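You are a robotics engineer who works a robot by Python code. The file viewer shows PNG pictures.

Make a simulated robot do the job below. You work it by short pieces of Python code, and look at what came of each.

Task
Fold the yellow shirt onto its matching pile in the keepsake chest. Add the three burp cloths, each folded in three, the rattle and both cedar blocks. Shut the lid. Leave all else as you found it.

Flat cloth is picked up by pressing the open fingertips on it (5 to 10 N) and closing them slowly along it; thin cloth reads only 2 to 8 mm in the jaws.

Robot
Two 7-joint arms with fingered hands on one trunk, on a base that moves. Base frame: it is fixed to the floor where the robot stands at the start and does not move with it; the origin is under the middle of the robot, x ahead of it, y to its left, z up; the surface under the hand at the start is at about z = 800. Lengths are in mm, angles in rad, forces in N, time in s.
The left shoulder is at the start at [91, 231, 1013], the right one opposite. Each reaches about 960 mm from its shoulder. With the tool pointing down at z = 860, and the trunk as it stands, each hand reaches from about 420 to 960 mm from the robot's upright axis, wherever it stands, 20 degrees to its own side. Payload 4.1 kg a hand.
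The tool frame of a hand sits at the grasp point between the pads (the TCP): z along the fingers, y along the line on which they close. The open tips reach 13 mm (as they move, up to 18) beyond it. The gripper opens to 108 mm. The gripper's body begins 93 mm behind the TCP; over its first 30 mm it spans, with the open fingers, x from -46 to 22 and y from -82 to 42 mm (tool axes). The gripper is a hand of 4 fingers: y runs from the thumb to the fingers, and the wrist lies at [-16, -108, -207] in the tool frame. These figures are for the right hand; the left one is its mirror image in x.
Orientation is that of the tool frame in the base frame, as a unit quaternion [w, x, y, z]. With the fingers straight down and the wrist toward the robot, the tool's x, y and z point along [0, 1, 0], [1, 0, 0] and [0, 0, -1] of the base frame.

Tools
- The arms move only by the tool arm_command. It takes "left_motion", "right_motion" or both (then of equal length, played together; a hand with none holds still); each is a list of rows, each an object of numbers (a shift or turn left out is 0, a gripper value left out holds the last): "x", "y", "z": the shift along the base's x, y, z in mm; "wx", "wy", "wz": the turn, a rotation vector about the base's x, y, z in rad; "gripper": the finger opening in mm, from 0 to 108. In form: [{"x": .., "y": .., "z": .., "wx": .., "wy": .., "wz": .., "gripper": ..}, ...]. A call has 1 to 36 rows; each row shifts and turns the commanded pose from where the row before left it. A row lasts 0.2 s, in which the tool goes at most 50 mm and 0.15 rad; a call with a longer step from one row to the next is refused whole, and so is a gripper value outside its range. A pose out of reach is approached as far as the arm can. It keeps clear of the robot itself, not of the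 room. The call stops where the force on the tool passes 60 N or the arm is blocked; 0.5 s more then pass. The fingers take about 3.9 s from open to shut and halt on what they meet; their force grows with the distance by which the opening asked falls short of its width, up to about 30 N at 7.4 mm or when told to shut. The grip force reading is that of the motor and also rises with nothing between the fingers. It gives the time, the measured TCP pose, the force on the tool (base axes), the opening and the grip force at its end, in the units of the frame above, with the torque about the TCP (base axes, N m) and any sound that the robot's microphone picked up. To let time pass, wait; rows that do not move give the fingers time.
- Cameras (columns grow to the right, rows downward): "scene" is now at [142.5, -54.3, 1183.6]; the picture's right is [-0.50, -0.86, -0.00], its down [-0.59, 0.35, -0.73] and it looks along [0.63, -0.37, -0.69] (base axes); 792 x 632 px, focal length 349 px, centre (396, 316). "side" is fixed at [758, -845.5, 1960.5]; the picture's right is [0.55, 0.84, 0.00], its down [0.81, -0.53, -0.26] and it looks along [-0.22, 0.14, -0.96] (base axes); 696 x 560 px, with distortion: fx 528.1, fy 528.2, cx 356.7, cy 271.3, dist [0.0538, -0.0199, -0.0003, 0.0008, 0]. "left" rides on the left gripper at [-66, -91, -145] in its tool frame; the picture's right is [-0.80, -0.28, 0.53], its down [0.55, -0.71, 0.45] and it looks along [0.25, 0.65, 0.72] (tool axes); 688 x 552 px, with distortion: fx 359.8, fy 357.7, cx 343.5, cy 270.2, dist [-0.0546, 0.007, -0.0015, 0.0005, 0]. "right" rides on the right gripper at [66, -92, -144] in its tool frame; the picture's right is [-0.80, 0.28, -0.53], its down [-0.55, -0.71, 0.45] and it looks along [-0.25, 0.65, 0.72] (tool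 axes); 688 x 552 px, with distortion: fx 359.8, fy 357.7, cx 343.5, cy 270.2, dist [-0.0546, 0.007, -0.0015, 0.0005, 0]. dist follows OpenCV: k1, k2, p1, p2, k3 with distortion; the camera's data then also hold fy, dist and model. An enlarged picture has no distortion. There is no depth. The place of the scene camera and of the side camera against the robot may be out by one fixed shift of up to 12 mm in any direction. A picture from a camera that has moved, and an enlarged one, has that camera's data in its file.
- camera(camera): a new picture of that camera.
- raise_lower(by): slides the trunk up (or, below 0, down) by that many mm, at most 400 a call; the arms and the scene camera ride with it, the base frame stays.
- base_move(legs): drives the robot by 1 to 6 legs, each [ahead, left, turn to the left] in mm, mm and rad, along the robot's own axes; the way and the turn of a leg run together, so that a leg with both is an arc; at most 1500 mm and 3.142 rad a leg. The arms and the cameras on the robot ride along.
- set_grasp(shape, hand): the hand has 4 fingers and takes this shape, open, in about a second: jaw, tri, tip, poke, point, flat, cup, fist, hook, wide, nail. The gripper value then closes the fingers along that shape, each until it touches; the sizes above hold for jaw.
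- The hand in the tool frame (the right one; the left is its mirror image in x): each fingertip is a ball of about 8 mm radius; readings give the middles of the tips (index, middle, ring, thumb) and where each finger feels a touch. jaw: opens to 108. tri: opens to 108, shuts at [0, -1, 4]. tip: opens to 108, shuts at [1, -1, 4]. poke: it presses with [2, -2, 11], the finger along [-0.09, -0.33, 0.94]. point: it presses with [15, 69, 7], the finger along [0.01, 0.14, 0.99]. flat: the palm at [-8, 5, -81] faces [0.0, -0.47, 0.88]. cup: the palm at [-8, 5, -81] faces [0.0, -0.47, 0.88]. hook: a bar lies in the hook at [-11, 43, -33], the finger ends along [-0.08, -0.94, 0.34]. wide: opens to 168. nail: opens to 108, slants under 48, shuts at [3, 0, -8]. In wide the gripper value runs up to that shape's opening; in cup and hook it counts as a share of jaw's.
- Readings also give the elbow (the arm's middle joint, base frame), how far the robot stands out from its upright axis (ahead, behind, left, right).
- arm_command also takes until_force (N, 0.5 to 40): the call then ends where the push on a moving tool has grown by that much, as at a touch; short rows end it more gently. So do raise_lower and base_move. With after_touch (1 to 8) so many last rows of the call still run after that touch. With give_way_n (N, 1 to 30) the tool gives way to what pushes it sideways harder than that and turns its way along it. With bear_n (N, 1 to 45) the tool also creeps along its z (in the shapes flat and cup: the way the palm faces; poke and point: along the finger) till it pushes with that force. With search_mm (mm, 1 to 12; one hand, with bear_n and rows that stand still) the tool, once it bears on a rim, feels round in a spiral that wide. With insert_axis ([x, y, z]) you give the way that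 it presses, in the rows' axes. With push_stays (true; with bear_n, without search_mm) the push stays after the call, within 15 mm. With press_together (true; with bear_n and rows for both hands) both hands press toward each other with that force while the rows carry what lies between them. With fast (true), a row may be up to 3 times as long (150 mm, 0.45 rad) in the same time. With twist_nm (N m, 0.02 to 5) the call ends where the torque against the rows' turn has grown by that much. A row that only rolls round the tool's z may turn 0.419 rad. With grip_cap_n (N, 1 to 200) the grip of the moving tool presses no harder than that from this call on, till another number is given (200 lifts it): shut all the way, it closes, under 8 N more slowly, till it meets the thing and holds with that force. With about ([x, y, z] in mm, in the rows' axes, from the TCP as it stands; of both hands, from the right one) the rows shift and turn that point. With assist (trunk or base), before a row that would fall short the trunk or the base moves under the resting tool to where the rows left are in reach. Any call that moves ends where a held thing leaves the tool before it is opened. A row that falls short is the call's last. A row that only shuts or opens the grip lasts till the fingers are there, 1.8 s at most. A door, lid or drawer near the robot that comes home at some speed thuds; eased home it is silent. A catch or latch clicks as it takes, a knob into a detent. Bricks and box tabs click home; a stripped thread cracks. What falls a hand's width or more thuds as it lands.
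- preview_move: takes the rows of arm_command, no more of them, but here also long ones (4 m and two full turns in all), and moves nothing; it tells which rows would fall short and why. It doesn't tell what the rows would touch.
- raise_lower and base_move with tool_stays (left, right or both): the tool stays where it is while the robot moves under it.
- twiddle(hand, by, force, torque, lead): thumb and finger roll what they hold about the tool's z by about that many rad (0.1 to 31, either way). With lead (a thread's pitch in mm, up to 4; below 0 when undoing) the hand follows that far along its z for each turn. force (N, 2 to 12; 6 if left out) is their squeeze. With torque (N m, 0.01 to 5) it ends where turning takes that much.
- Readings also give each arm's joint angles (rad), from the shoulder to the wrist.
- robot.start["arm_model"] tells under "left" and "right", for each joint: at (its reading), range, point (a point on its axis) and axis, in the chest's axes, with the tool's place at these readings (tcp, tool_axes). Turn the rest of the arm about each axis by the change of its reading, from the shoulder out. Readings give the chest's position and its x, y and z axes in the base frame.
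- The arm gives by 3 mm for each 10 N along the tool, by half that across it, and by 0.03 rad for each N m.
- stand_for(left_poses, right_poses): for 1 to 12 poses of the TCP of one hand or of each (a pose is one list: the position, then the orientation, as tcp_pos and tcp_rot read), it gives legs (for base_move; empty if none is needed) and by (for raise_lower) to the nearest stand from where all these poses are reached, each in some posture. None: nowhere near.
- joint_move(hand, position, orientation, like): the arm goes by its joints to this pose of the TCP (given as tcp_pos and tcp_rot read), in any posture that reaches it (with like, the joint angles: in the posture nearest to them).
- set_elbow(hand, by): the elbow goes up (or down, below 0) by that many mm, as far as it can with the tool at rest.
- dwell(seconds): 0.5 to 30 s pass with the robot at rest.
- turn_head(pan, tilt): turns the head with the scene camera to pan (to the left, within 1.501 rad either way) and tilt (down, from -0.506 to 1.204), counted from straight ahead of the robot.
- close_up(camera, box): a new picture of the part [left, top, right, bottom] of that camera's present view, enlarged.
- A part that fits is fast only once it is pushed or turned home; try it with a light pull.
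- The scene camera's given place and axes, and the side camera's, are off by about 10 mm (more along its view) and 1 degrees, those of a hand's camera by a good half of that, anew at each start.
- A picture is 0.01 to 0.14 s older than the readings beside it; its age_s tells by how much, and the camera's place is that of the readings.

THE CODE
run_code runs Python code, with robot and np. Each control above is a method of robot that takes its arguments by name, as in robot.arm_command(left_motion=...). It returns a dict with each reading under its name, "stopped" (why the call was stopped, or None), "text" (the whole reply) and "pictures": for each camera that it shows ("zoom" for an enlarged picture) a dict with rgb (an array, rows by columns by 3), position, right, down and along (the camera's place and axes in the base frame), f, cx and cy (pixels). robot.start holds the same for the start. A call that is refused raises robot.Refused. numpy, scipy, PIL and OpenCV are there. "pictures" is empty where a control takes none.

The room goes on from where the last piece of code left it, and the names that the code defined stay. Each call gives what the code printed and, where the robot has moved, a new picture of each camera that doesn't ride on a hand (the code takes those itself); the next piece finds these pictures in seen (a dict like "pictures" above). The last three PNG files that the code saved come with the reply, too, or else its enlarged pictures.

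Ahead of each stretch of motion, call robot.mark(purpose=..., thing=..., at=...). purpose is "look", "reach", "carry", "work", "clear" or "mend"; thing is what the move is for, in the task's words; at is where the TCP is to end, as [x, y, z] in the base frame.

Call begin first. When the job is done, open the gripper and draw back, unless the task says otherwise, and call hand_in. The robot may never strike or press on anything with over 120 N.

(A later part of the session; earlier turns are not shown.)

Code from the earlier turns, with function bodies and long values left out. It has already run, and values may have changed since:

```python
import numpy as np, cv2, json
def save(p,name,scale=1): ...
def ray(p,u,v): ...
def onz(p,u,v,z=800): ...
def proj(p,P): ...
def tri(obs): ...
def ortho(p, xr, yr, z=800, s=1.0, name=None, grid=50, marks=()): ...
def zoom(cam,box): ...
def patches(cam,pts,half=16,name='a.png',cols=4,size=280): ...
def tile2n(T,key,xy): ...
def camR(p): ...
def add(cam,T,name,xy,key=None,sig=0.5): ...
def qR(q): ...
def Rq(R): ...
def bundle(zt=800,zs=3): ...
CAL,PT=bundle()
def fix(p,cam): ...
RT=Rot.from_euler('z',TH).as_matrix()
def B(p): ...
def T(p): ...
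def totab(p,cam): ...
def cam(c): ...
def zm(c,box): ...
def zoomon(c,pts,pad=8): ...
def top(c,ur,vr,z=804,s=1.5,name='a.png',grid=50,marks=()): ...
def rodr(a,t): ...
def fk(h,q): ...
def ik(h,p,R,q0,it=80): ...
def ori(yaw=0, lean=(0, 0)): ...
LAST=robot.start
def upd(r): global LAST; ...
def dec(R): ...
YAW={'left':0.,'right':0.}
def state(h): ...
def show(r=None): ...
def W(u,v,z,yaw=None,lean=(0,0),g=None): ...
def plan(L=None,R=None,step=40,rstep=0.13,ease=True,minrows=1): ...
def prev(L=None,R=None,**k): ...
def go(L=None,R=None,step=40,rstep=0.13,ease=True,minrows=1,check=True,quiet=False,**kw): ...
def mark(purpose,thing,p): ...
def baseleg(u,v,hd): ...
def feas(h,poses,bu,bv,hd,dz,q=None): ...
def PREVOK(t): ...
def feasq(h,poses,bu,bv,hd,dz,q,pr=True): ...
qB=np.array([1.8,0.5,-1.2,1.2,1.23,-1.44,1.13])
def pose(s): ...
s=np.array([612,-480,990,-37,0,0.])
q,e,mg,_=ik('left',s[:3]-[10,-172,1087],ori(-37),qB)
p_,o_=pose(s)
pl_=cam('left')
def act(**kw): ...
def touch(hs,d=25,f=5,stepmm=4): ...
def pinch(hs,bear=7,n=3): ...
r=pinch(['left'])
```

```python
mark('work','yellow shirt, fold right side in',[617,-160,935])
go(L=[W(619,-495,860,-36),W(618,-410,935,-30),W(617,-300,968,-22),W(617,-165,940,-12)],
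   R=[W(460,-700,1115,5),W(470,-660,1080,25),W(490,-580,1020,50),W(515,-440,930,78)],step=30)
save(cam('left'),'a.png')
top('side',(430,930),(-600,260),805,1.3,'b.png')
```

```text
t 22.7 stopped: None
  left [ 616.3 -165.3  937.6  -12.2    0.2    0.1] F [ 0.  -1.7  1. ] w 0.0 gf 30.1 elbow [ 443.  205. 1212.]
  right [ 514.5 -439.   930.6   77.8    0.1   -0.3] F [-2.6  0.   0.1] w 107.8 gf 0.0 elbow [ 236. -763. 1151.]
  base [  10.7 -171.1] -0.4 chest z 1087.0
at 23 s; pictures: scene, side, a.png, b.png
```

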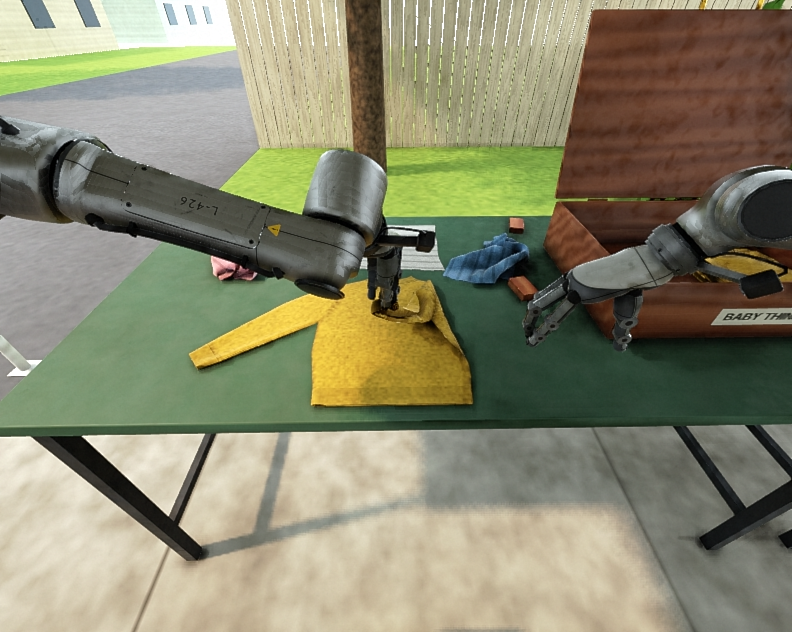

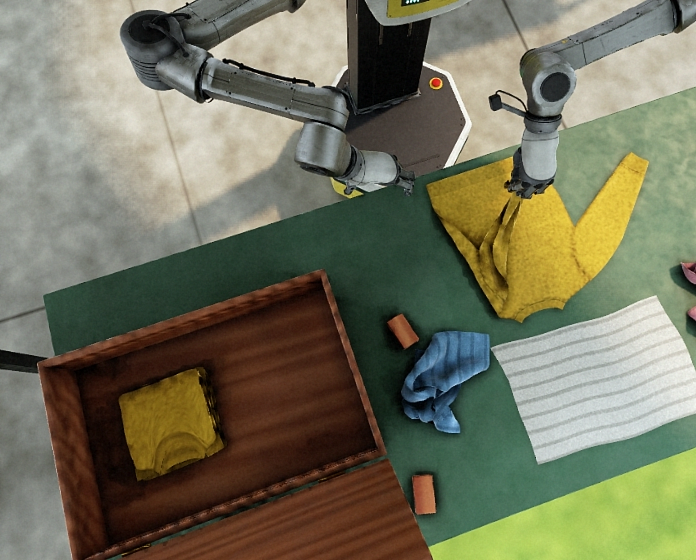

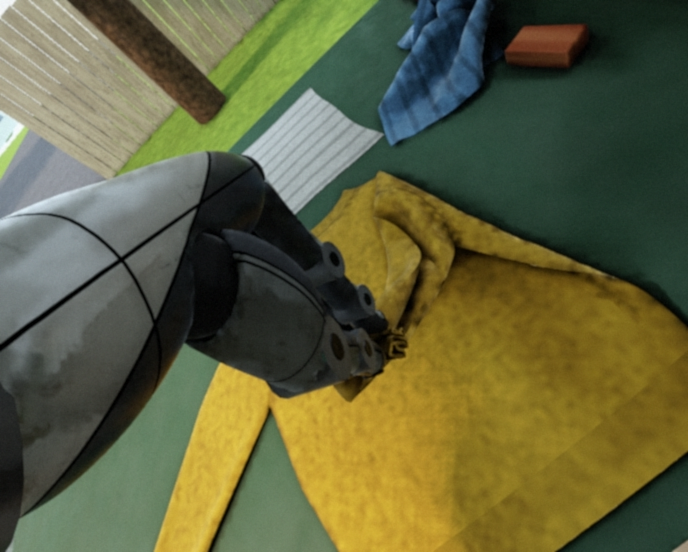

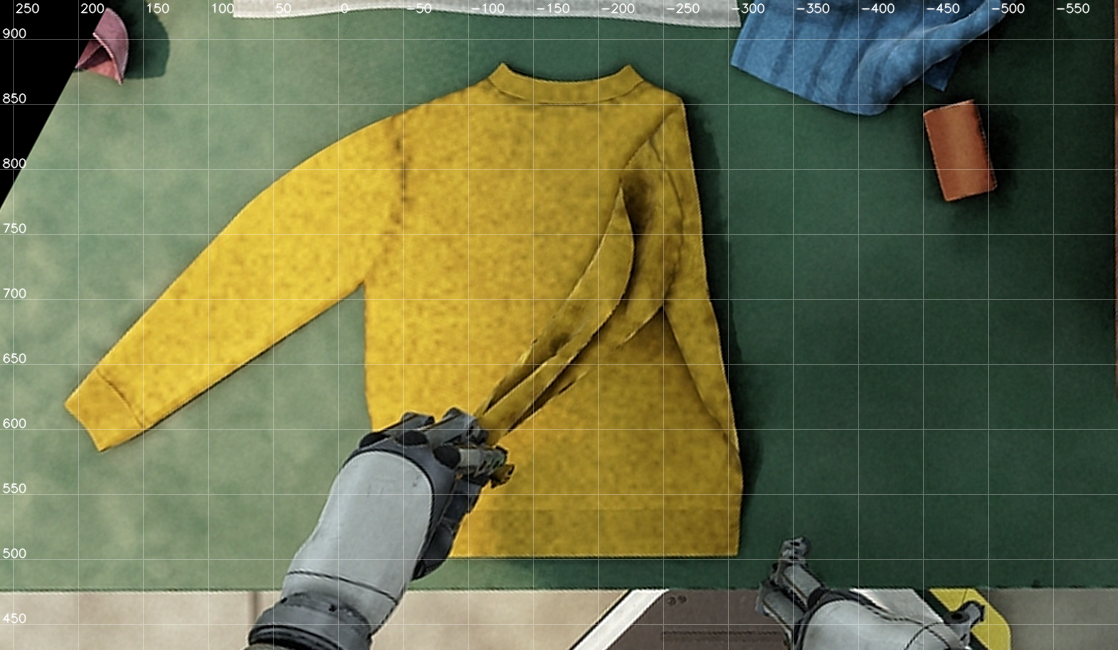

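```python
save(zoomon('scene',[[560,-330,800],[900,-130,800],[617,-165,950],[900,-330,800]],10),'a.png',1.2)
save(zoomon('side',[[560,-330,800],[900,-130,800],[560,-130,800],[900,-330,800]],4),'b.png',1.4)
save(cam('right'),'c.png',1.4)
```

```text
at 23 s; pictures: a.png, b.png, c.png
```

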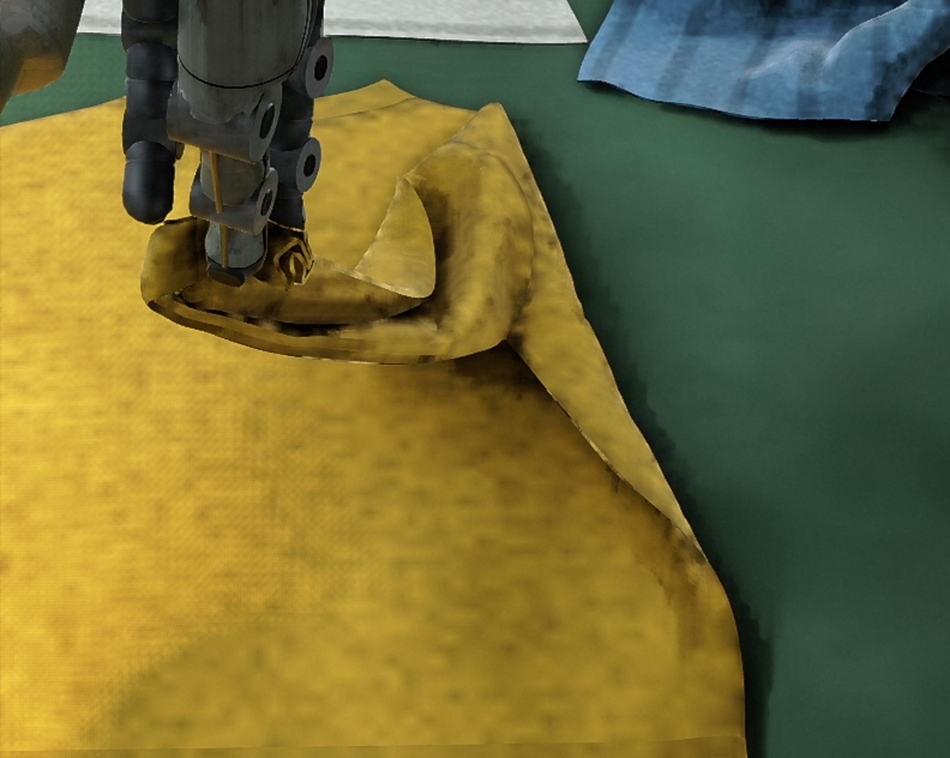

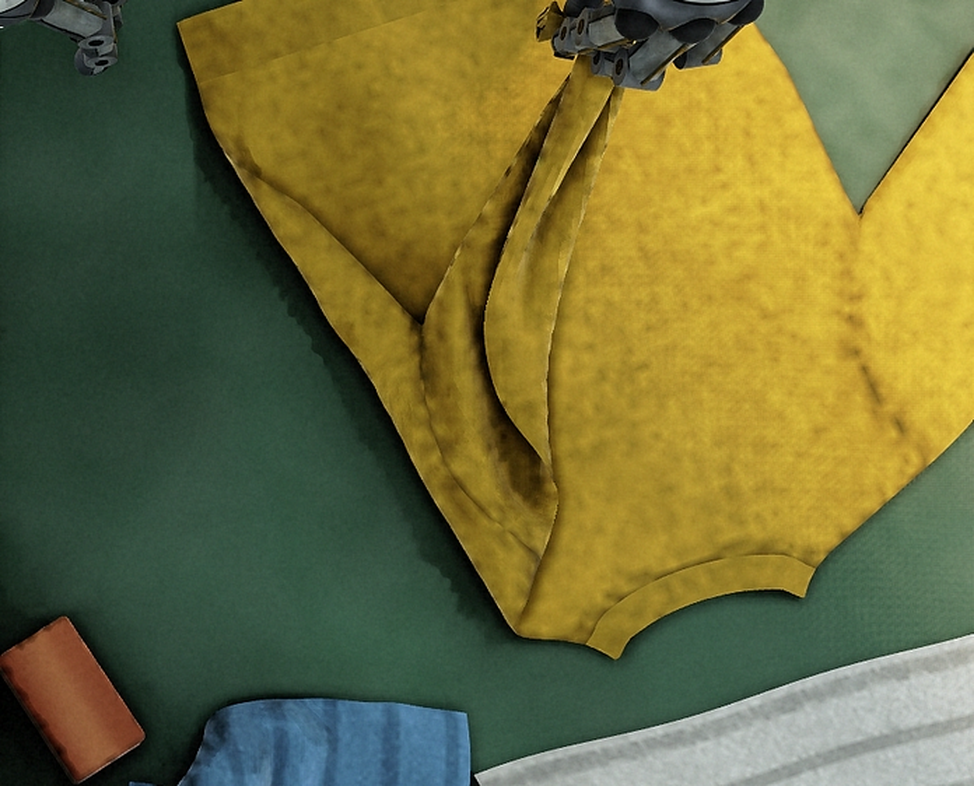

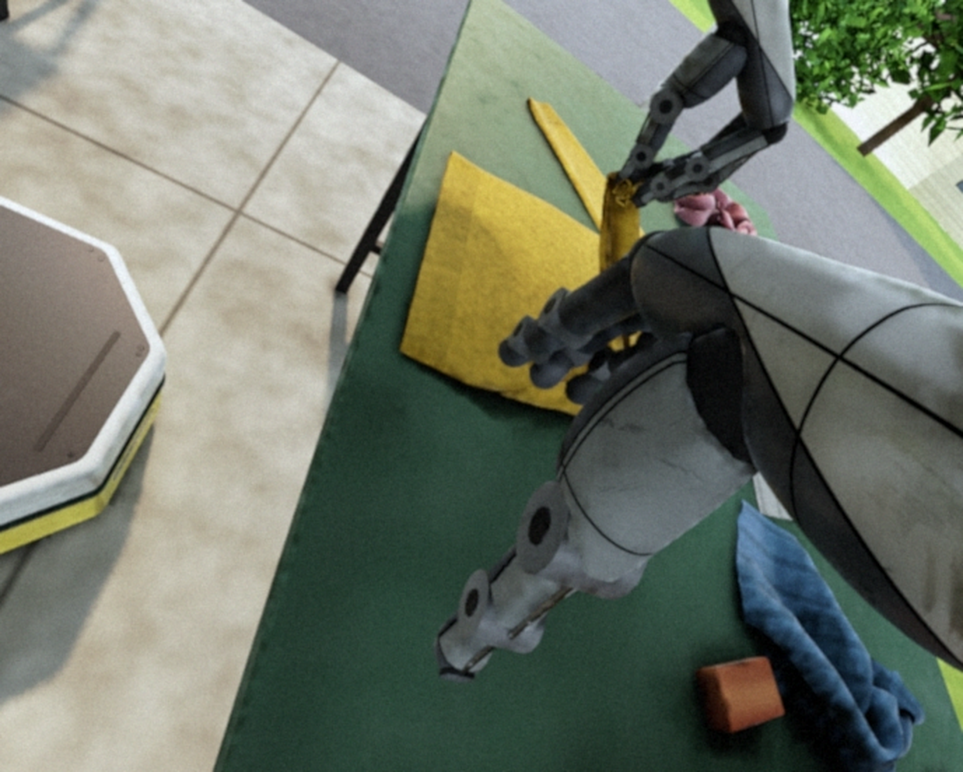

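```python
def tdir(h):
    s=state(h);return ori(s[3],s[4:])
def pinch2(hs,keep,bear=7,n=3):
    # keep[h]: +1 the fingers stay put and the thumb sweeps, -1 the thumb stays put, 0 both close
    w=max(LAST[h+'_grip_width'] for h in hs);k=max(1,int(np.ceil(w/5.5)));kw={}
    for h in hs:
        wh=LAST[h+'_grip_width'];y=tdir(h)[:,1].copy();y[2]=0;y/=np.linalg.norm(y)
        d=B(y*keep[h]*wh/2/k)
        rows=[{'z':0.0}]+[{'x':float(d[0]),'y':float(d[1])} for i in range(k)]+[{'z':0.0} for _ in range(n)]
        rows[1]['gripper']=0.0
        kw[h+'_motion']=rows
    r=act(**kw,bear_n=bear);show(r)
    for h in hs: print(h,r[h+'_fingertips'],r.get(h+'_touch'))
    return r
mark('reach','yellow shirt, right hem corner',[524,-298,814])
go(R=[W(522,-335,870,88,g=25),W(524,-298,826,90)],step=22,minrows=15)
save(cam('right'),'a.png')
print(LAST['right_fingertips'])
```

```text
t 26.2 stopped: None
  left [ 616.3 -165.1  937.6  -12.2    0.2    0.1] F [-0.2 -1.3  0.9] w 0.0 gf 30.1 elbow [ 443.  205. 1213.]
  right [ 523.7 -297.4  826.5   89.8   -0.     0.3] F [-0.9 -1.7  1.2] w 25.4 gf 0.2 elbow [ 351. -694. 1057.]
  base [  10.7 -171.1] -0.4 chest z 1088.8
[[7.9, 19.7, 4.0], [-10.3, 19.9, 4.2], [-26.9, 21.0, 0.7], [-0.9, -20.9, 2.6]]
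at 26 s; pictures: scene, side, a.png
```

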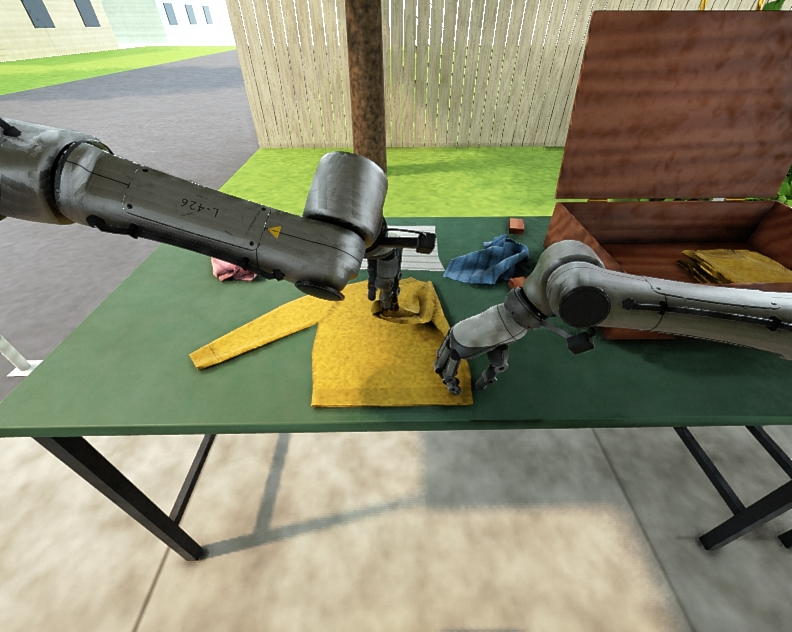

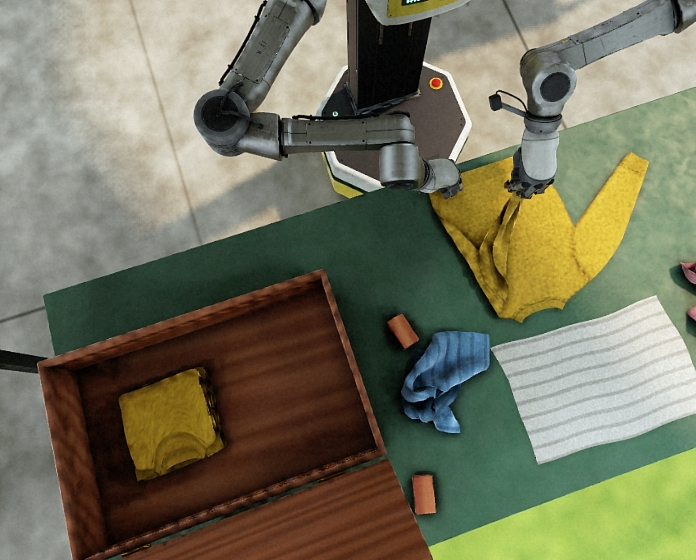

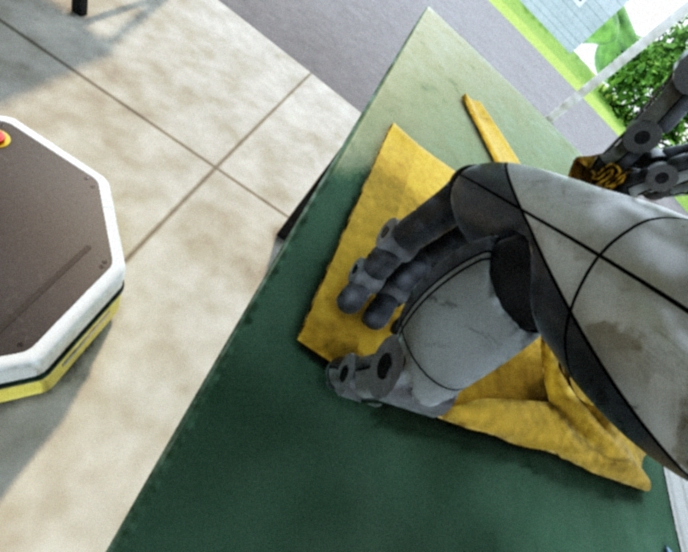

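```python
touch(['right'],20)
pinch2(['right'],{'right':0.9})
s=state('right')
save(zoomon('scene',[s[:3]+[-40,-50,-15],s[:3]+[40,60,40]],6),'a.png')
save(zm('right',[230,230,480,430]),'b.png')
```

```text
t 27.8 stopped: stopped in row 5 (right hand): the force on the tool changed by as much as was asked; the commanded pose now lies on the row's line, as far along as the tool got
  left [ 616.3 -165.1  937.4  -12.2    0.2    0.1] F [-0.3 -0.9  0.8] w 0.0 gf 29.6 elbow [ 443.  205. 1213.]
  right [ 523.8 -297.5  814.6   90.3   -0.     0.1] F [-2.7  0.2  2.9] w 26.6 gf 0.1 elbow [ 351. -693. 1049.]
  base [  10.7 -171.1] -0.4 chest z 1088.8
t 30.1 stopped: None
  left [ 616.2 -165.1  937.4  -12.2    0.2    0.1] F [-0.3 -0.9  0.8] w 0.0 gf 30.5 elbow [ 443.  205. 1213.]
  right [ 524.2 -285.5  814.    90.3   -0.1    0.2] F [-0.7 -0.8  7.9] w 0.0 gf 29.7 elbow [ 359. -685. 1045.]
  base [  10.7 -171.1] -0.4 chest z 1088.8
right [[10.1, 2.1, 4.1], [-9.8, -1.7, 3.4], [-27.4, -0.1, 0.9], [2.3, -3.9, 3.9]] None
at 30 s; pictures: scene, side, a.png, b.png
```

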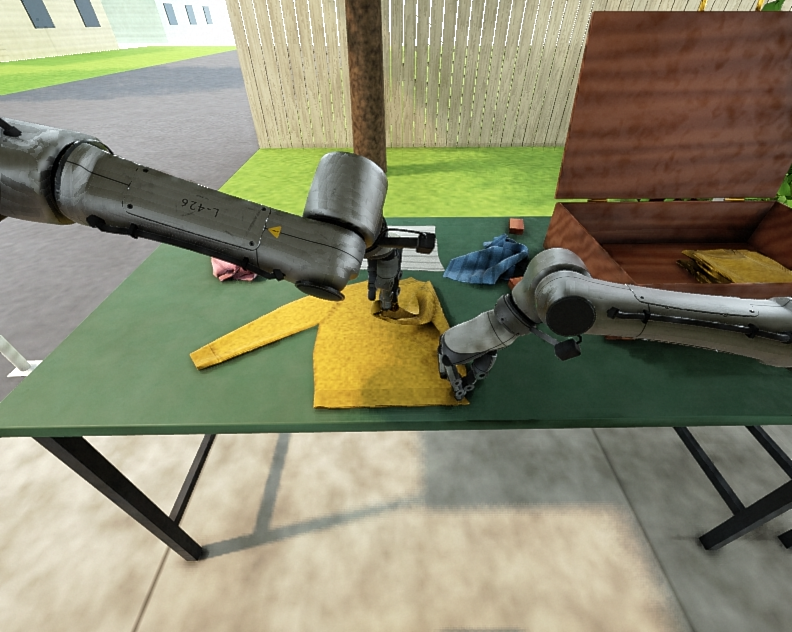

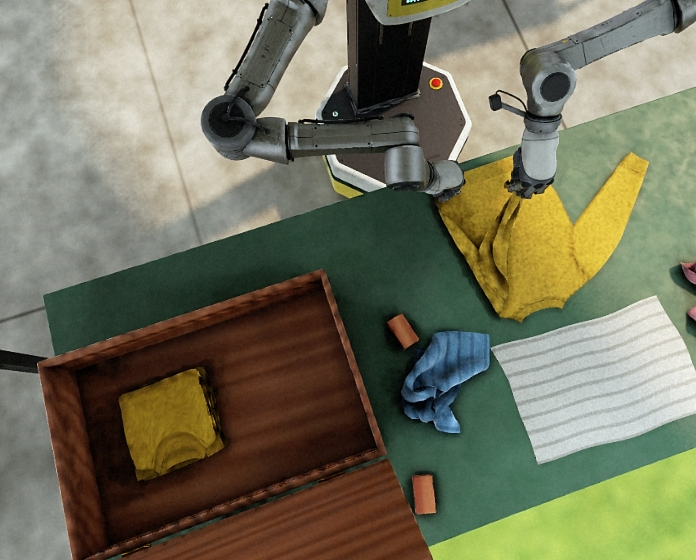

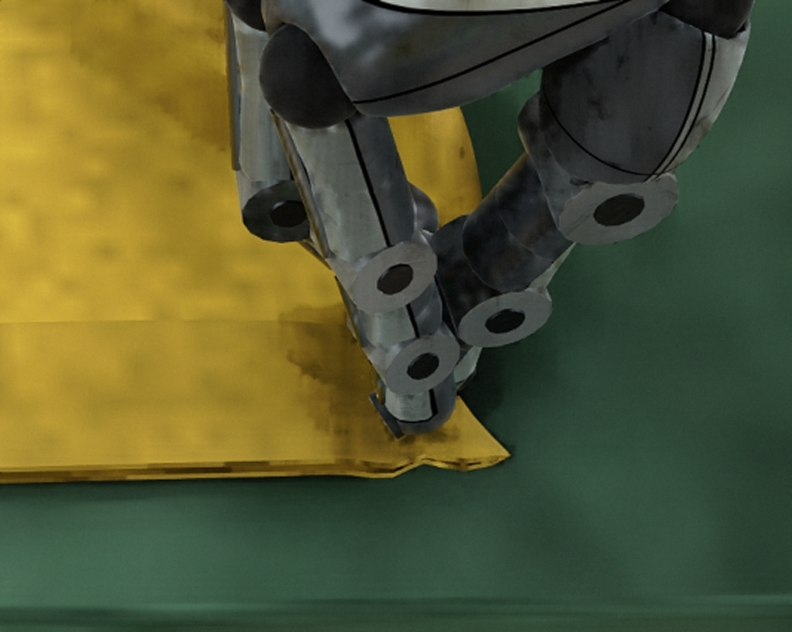

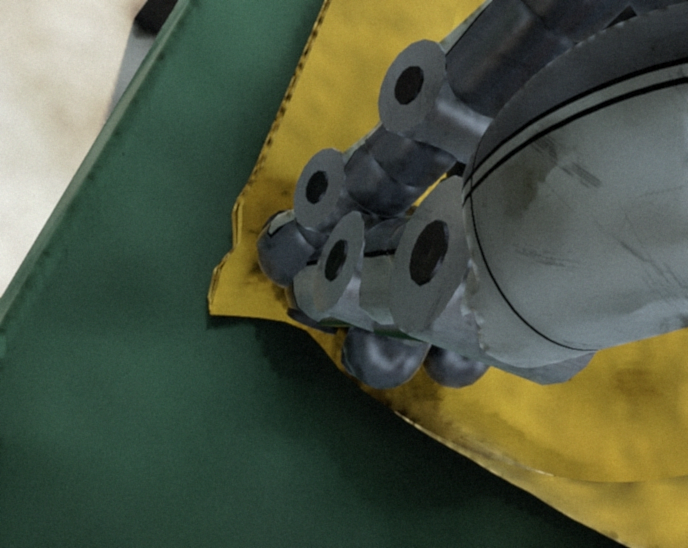

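```python
mark('work','yellow shirt, fold right side in',[524,-225,822])
go(L=[W(617,-135,925,-8)],R=[W(524,-272,838,90,(0,10))],step=12)
s=state('right')
save(zoomon('scene',[s[:3]+[-40,-50,-40],s[:3]+[40,60,40]],6),'a.png')
save(zm('right',[230,230,480,430]),'b.png')
```

```text
t 31.7 stopped: None
  left [ 616.9 -134.5  924.7   -8.    -0.     0.2] F [ 0.7 -1.2  0.6] w 0.0 gf 29.6 elbow [ 437.  226. 1204.]
  right [ 523.6 -271.8  834.7   89.8    0.1   10.2] F [-1.6 -0.3 -1.2] w 0.0 gf 18.4 elbow [ 392. -654. 1067.]
  base [  10.7 -171.1] -0.4 chest z 1088.8
at 32 s; pictures: scene, side, a.png, b.png
```

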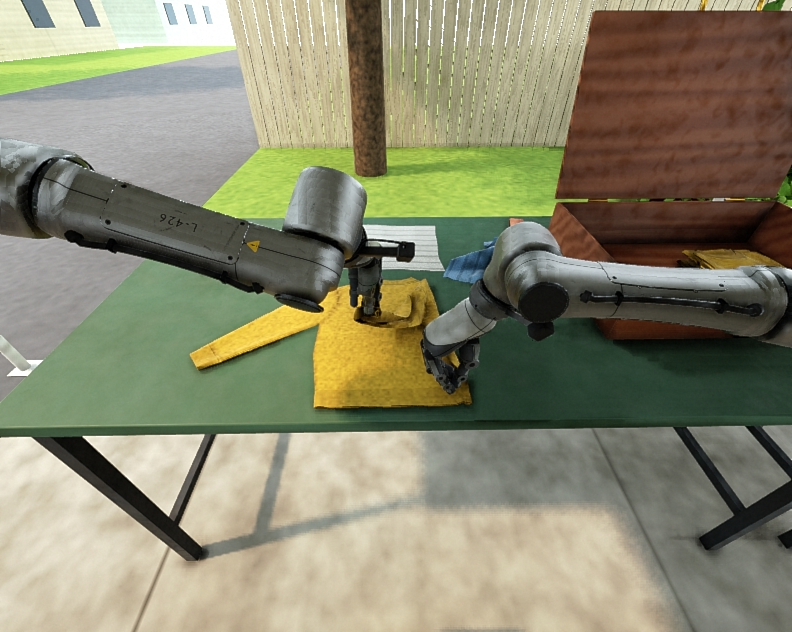

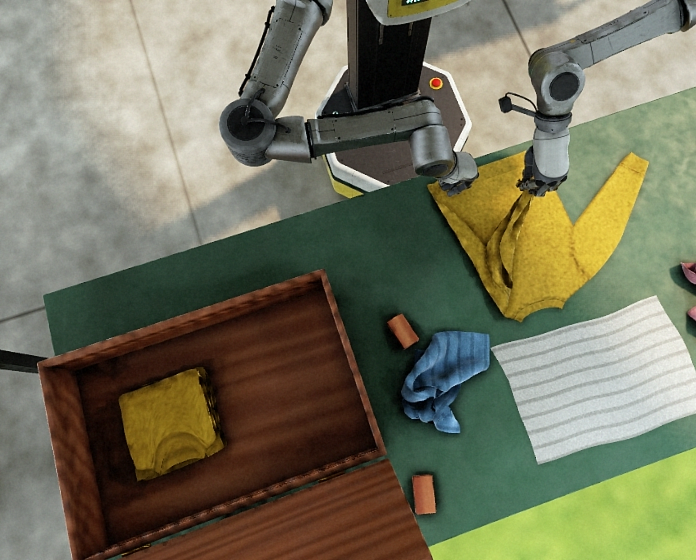

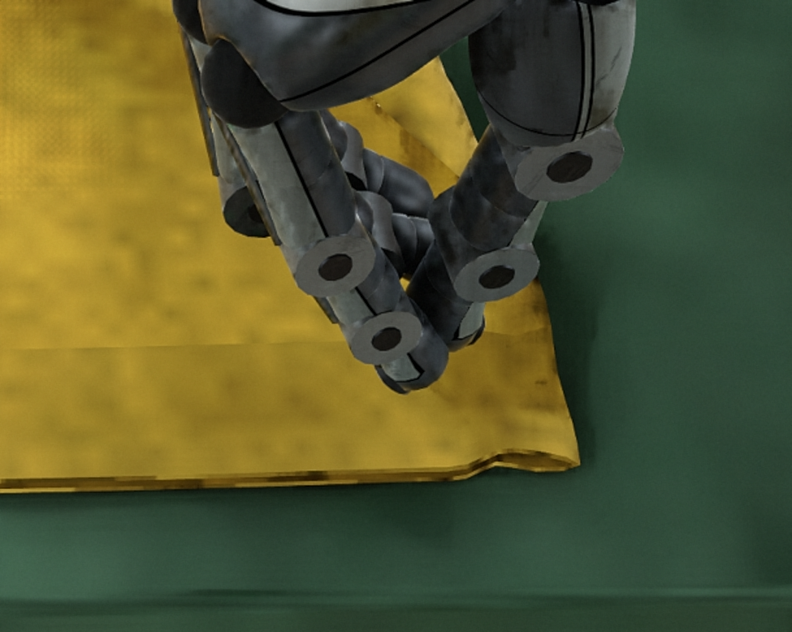

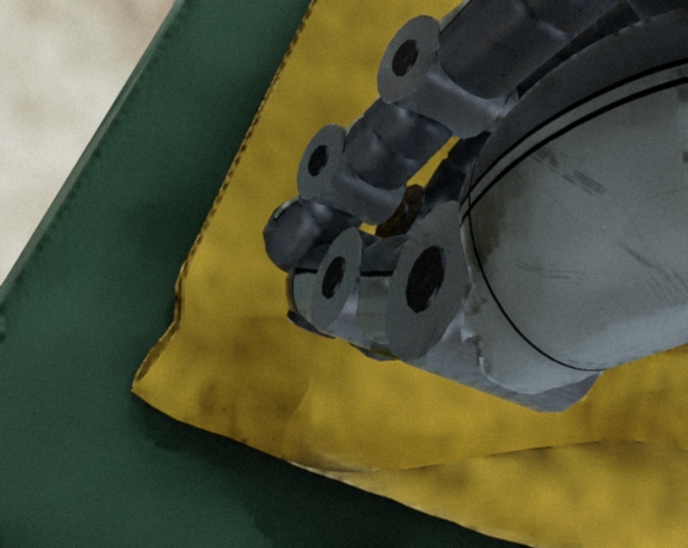

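```python
top('side',(470,900),(-360,20),805,2.4,'a.png')
save(cam('left'),'b.png',1.4);save(cam('right'),'c.png',1.4)
print(LAST['right_fingertips'],LAST['left_fingertips'])
```

```text
[[8.7, 6.5, 4.9], [-10.2, -2.0, 0.7], [-26.9, 4.2, 1.5], [1.7, -2.2, 2.8]] [[-8.8, 1.8, 3.6], [6.7, 2.7, 4.4], [27.4, -0.1, 1.0], [0.0, -11.8, 4.1]]
at 32 s; pictures: a.png, b.png, c.png
```

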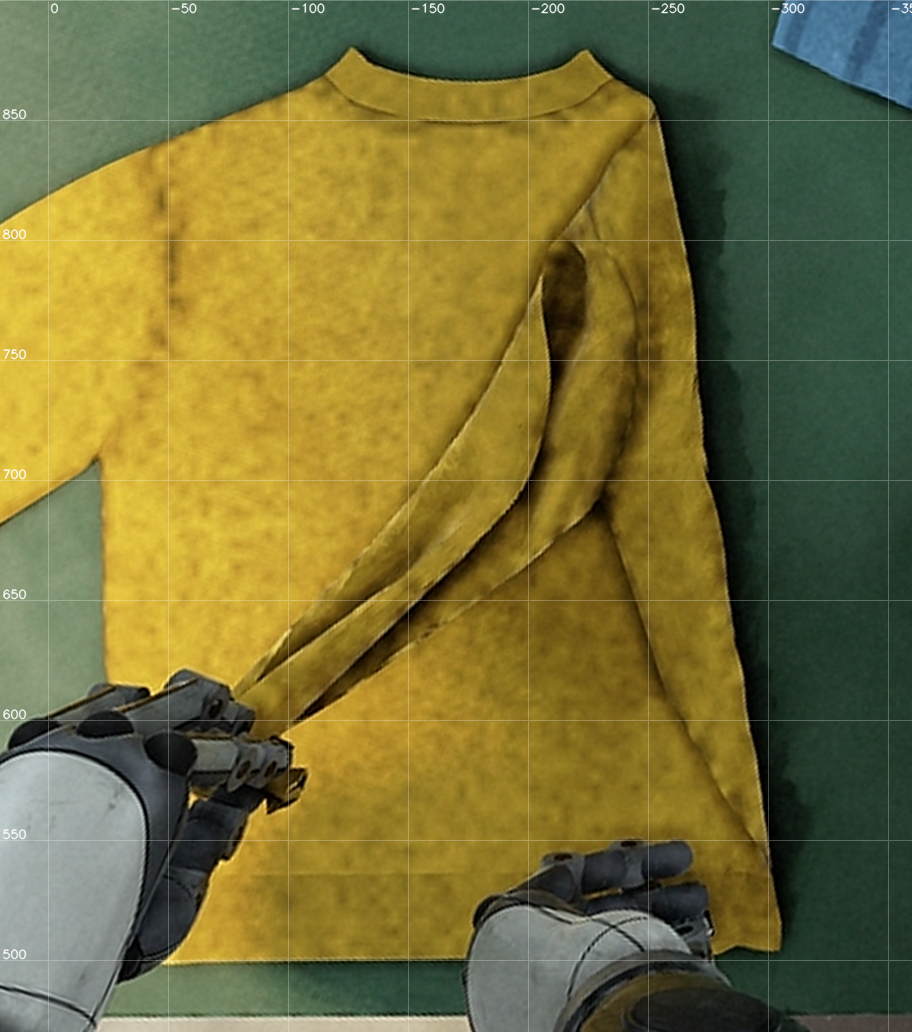

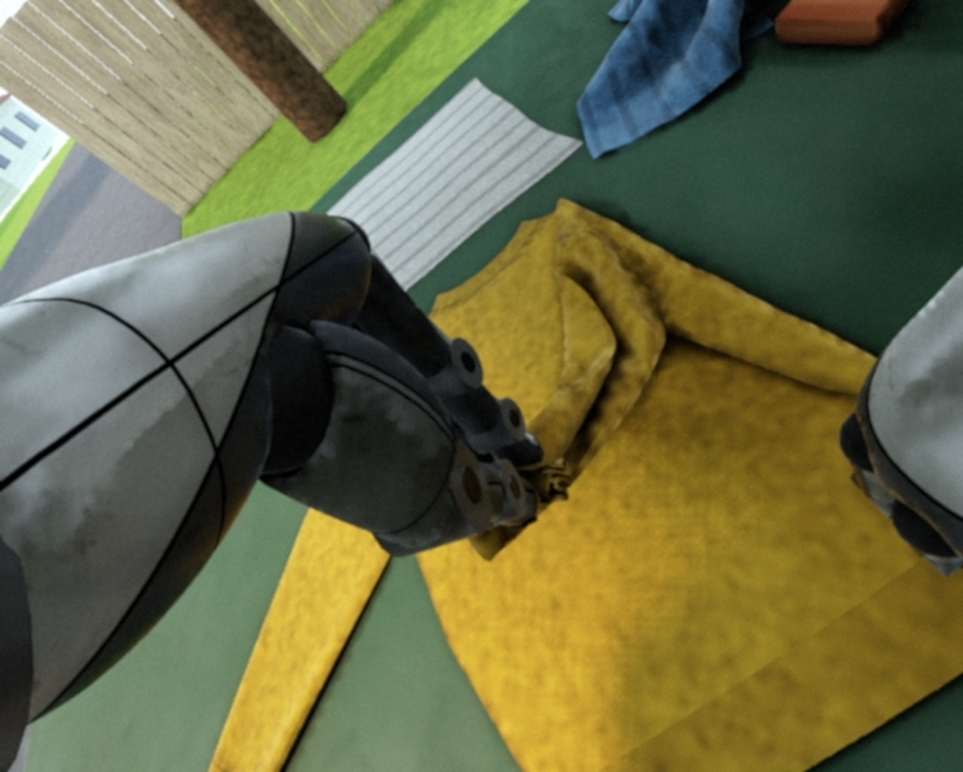

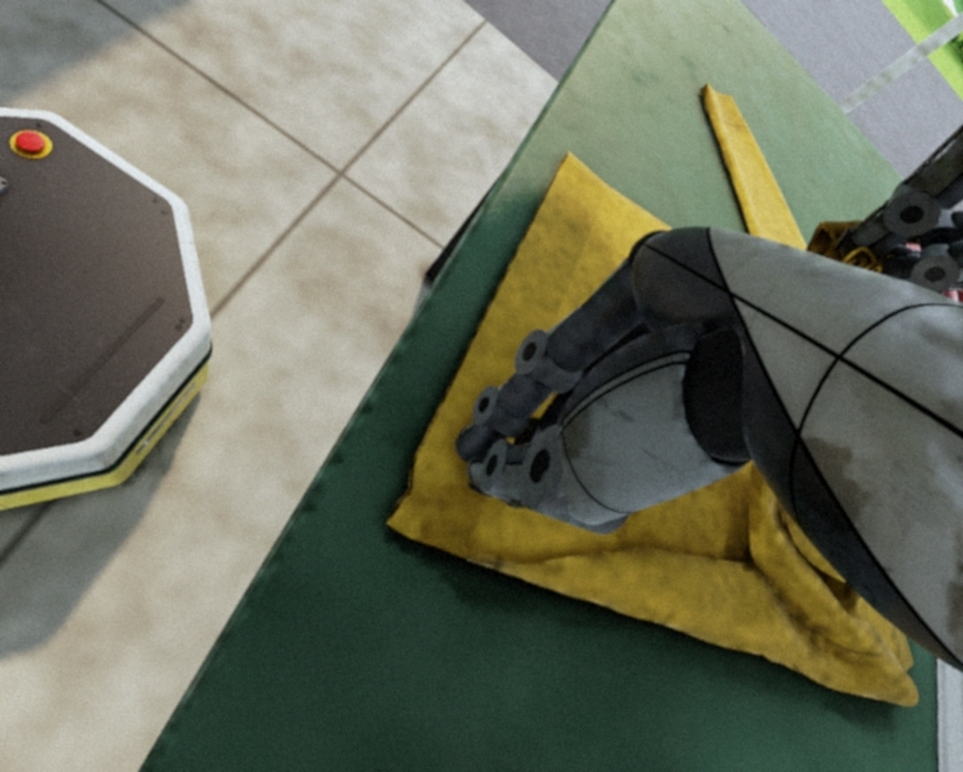

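```python
mark('mend','yellow shirt, pinch right hem corner again',[522,-262,814])
go(R=[W(522,-276,827,90,(0,-2),g=42)],minrows=9,quiet=True)
touch(['right'],20)
print(LAST['right_fingertips'],LAST.get('right_touch'))
save(zm('right',[230,230,480,430]),'c.png')
pinch2(['right'],{'right':0.8},bear=8)
s=state('right')
save(zoomon('scene',[s[:3]+[-40,-50,-15],s[:3]+[40,60,40]],6),'a.png')
save(zm('right',[230,230,480,430]),'b.png')
```

```text
t 36.0 stopped: stopped in row 5 (right hand): the force on the tool changed by as much as was asked; the commanded pose now lies on the row's line, as far along as the tool got
  left [ 617.  -134.9  924.8   -8.     0.1    0.1] F [ 0.3 -1.1  0.5] w 0.0 gf 30.3 elbow [ 437.  225. 1204.]
  right [ 522.  -276.5  814.5   90.     0.1   -2.2] F [-1.8  0.1  0.8] w 42.2 gf 0.1 elbow [ 357. -686. 1038.]
  base [  10.7 -171.1] -0.4 chest z 1088.7
[[9.6, 29.0, 3.8], [-10.4, 29.3, 4.0], [-26.8, 29.0, -0.3], [-2.1, -28.8, 2.1]] None
t 38.9 stopped: None
  left [ 616.7 -134.9  925.1   -8.     0.1    0.1] F [ 0.5 -1.2  0.5] w 0.0 gf 29.5 elbow [ 437.  225. 1204.]
  right [ 522.3 -259.8  814.6   90.    -0.    -2.3] F [ 0.3 -2.5  7.7] w 0.0 gf 29.8 elbow [ 366. -675. 1033.]
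  base [  10.7 -171.1] -0.4 chest z 1088.8
right [[8.3, 1.9, 4.2], [-6.8, 2.5, 5.1], [-26.8, 1.4, 0.3], [0.6, -14.6, 4.3]] None
at 39 s; pictures: scene, side, c.png, a.png, b.png
```

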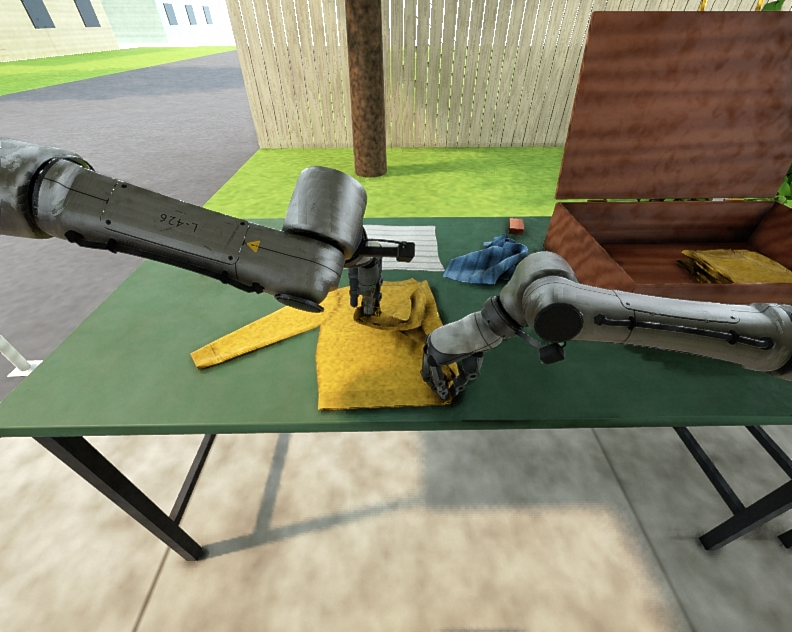

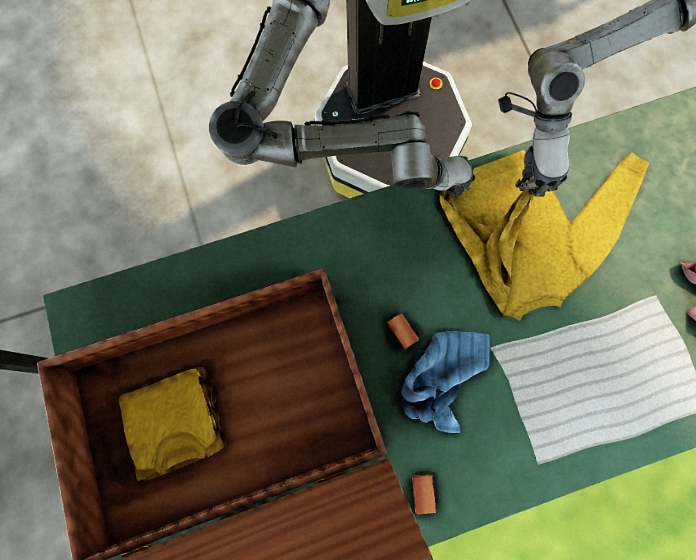

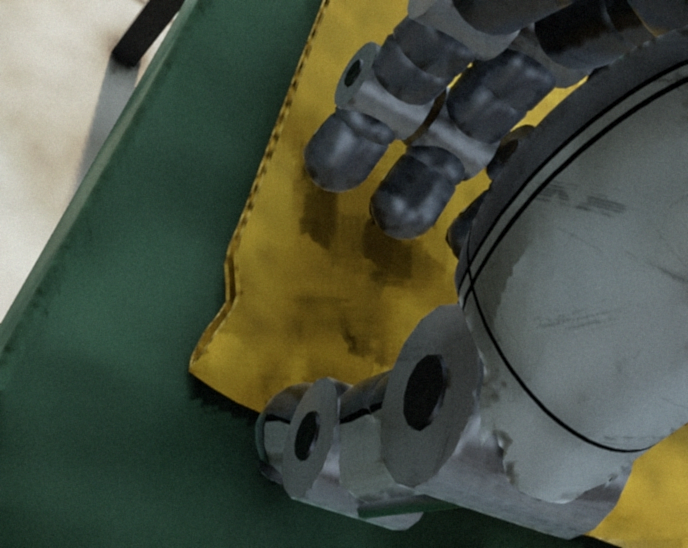

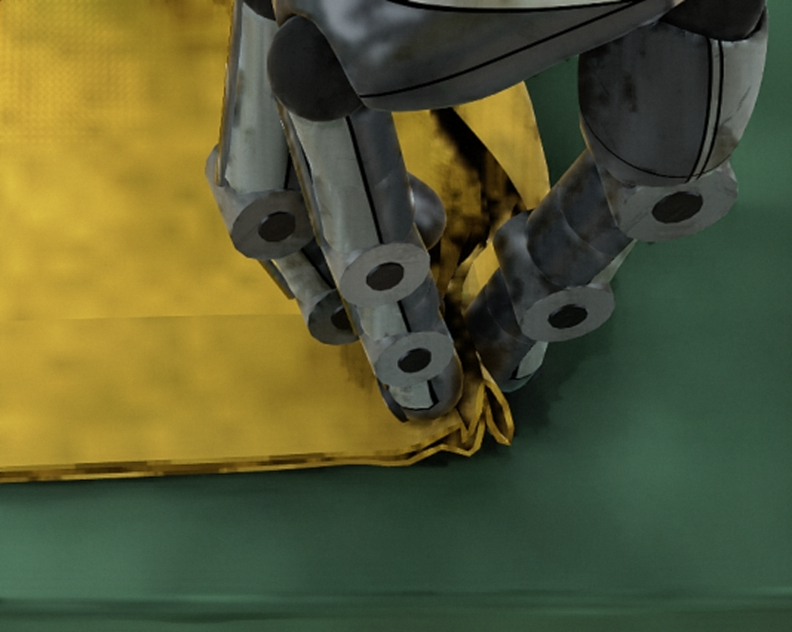

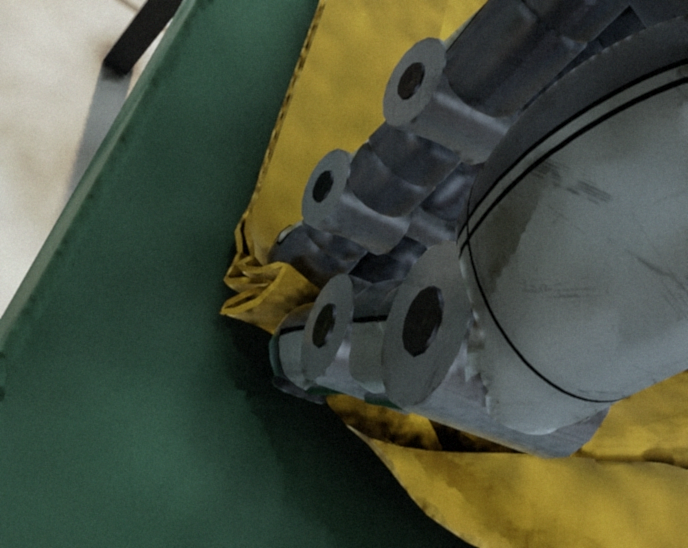

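```python
mark('work','yellow shirt, fold right side in',[520,-218,828])
go(L=[W(630,-100,912,-2),W(650,-60,895,8),W(665,-25,878,15)],R=[W(521,-252,832,90,(0,6)),W(520,-234,838,90,(0,20)),W(520,-216,831,90,(0,32))],step=14,rstep=0.08)
top('side',(470,900),(-360,60),805,2.2,'a.png')
save(cam('left'),'b.png',1.2);save(cam('right'),'c.png',1.2)
```

```text
t 42.4 stopped: None
  left [665.4 -23.8 877.7  14.9  -0.2  -0. ] F [ 0.3 -1.7  1.5] w 0.0 gf 29.8 elbow [ 420.  268. 1173.]
  right [ 519.2 -216.8  827.3   89.9    0.2   32.3] F [-0.5 -1.   0.3] w 0.0 gf 30.1 elbow [ 463. -534. 1085.]
  base [  10.7 -171.1] -0.4 chest z 1088.6
at 42 s; pictures: scene, side, a.png, b.png, c.png
```

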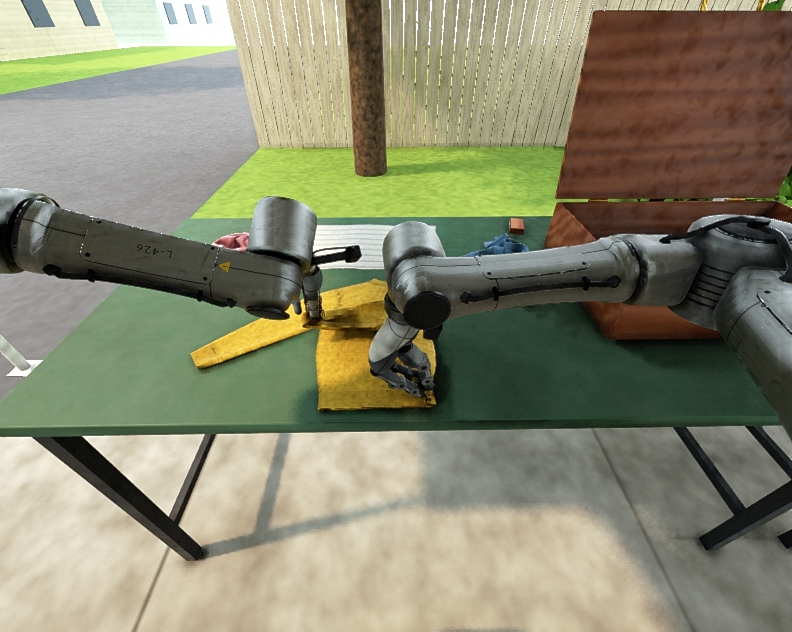

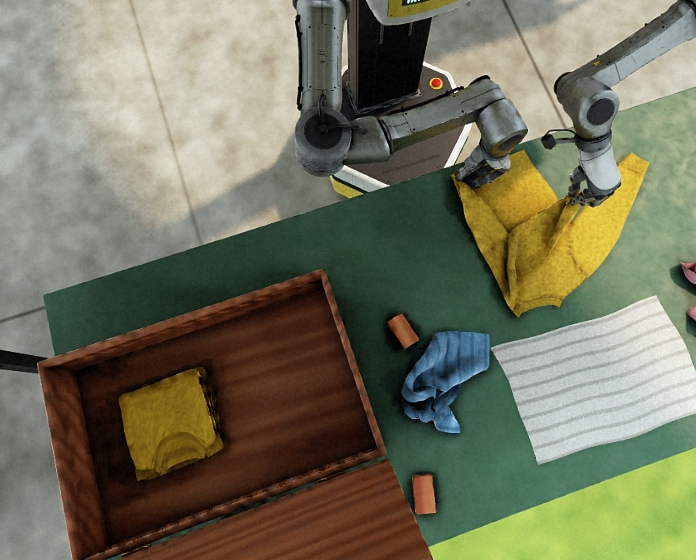

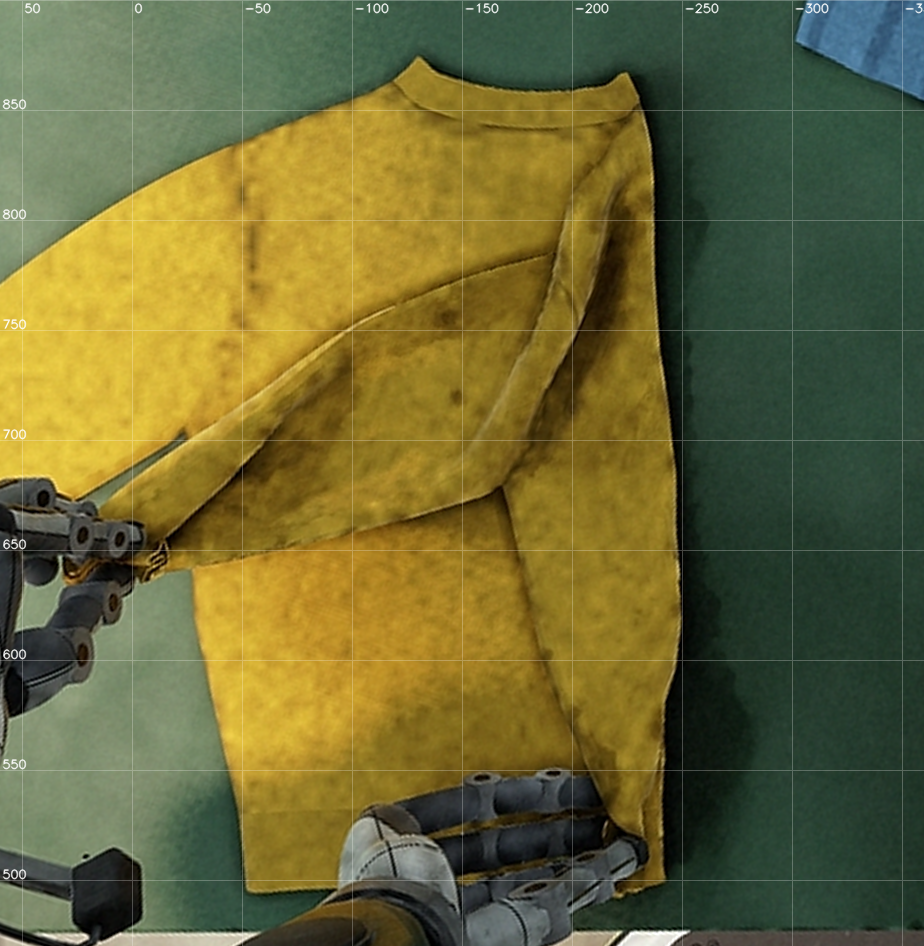

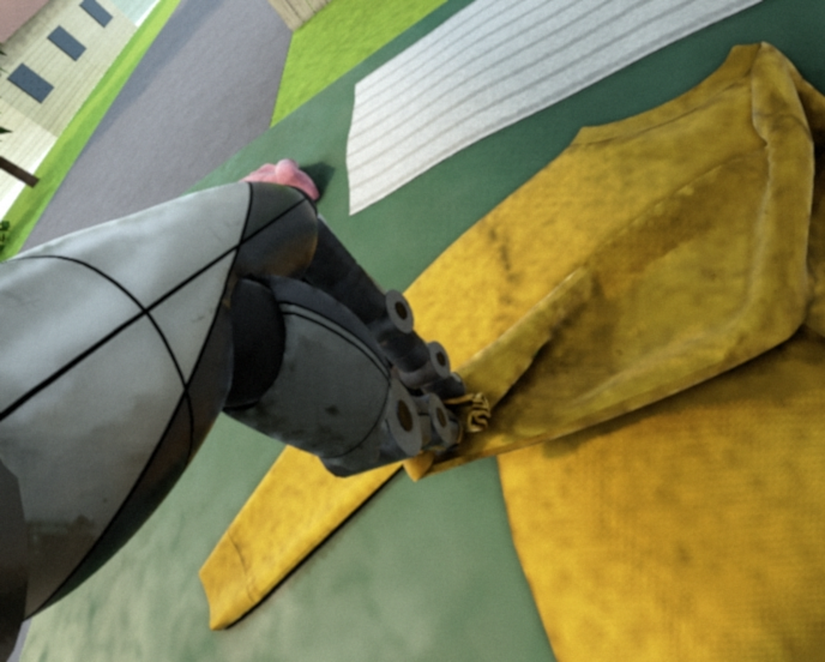

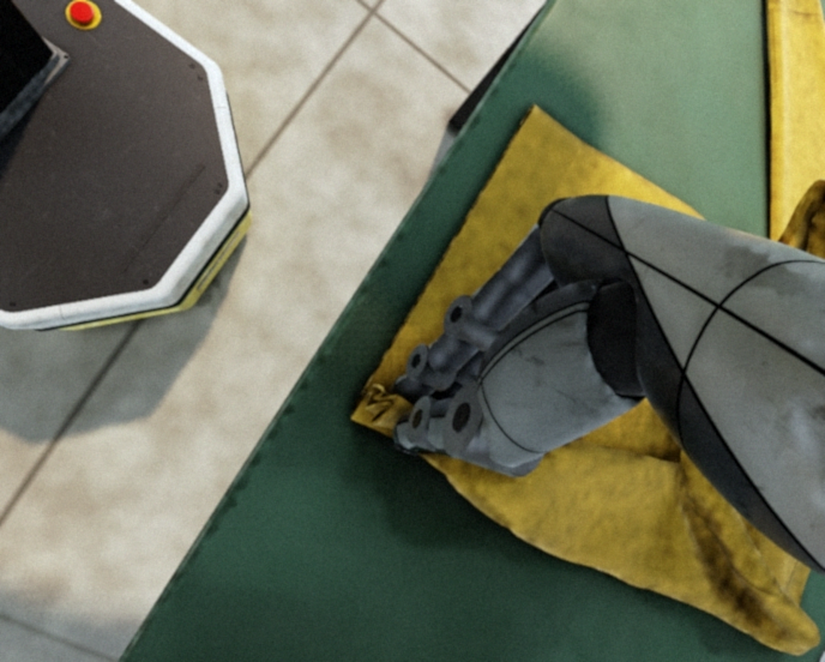

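```python
def grip(**g):
    r=act(**{h+'_motion':[{'gripper':float(v)}] for h,v in g.items()});return r
mark('clear','yellow shirt, right hem corner',[500,-380,950])
grip(right=20)
go(R=[W(519,-204,850,90,(0,32)),W(512,-260,915,80,(0,18),g=56),W(500,-400,960,60,(0,0))],step=35,quiet=True)
mark('work','yellow shirt, fold right sleeve down',[540,-197,830])
go(L=[W(645,-60,890,-5),W(600,-125,880,-40),W(562,-172,858,-65),W(542,-195,834,-78)],step=18,rstep=0.12)
top('side',(470,900),(-360,60),805,2.2,'a.png')
save(cam('left'),'b.png',1.2);save(cam('right'),'c.png',1.2)
```

```text
t 50.3 stopped: None
  left [ 541.9 -195.6  834.6  -77.8    0.1    0.1] F [ 0.6 -1.   1.4] w 0.0 gf 30.4 elbow [ 446.  213. 1193.]
  right [ 499.8 -399.8  959.6   60.2   -0.1    0. ] F [-0.9  1.7 -0.4] w 54.7 gf 0.1 elbow [ 233. -763. 1160.]
  base [  10.7 -171.1] -0.4 chest z 1088.4
at 50 s; pictures: scene, side, a.png, b.png, c.png
```

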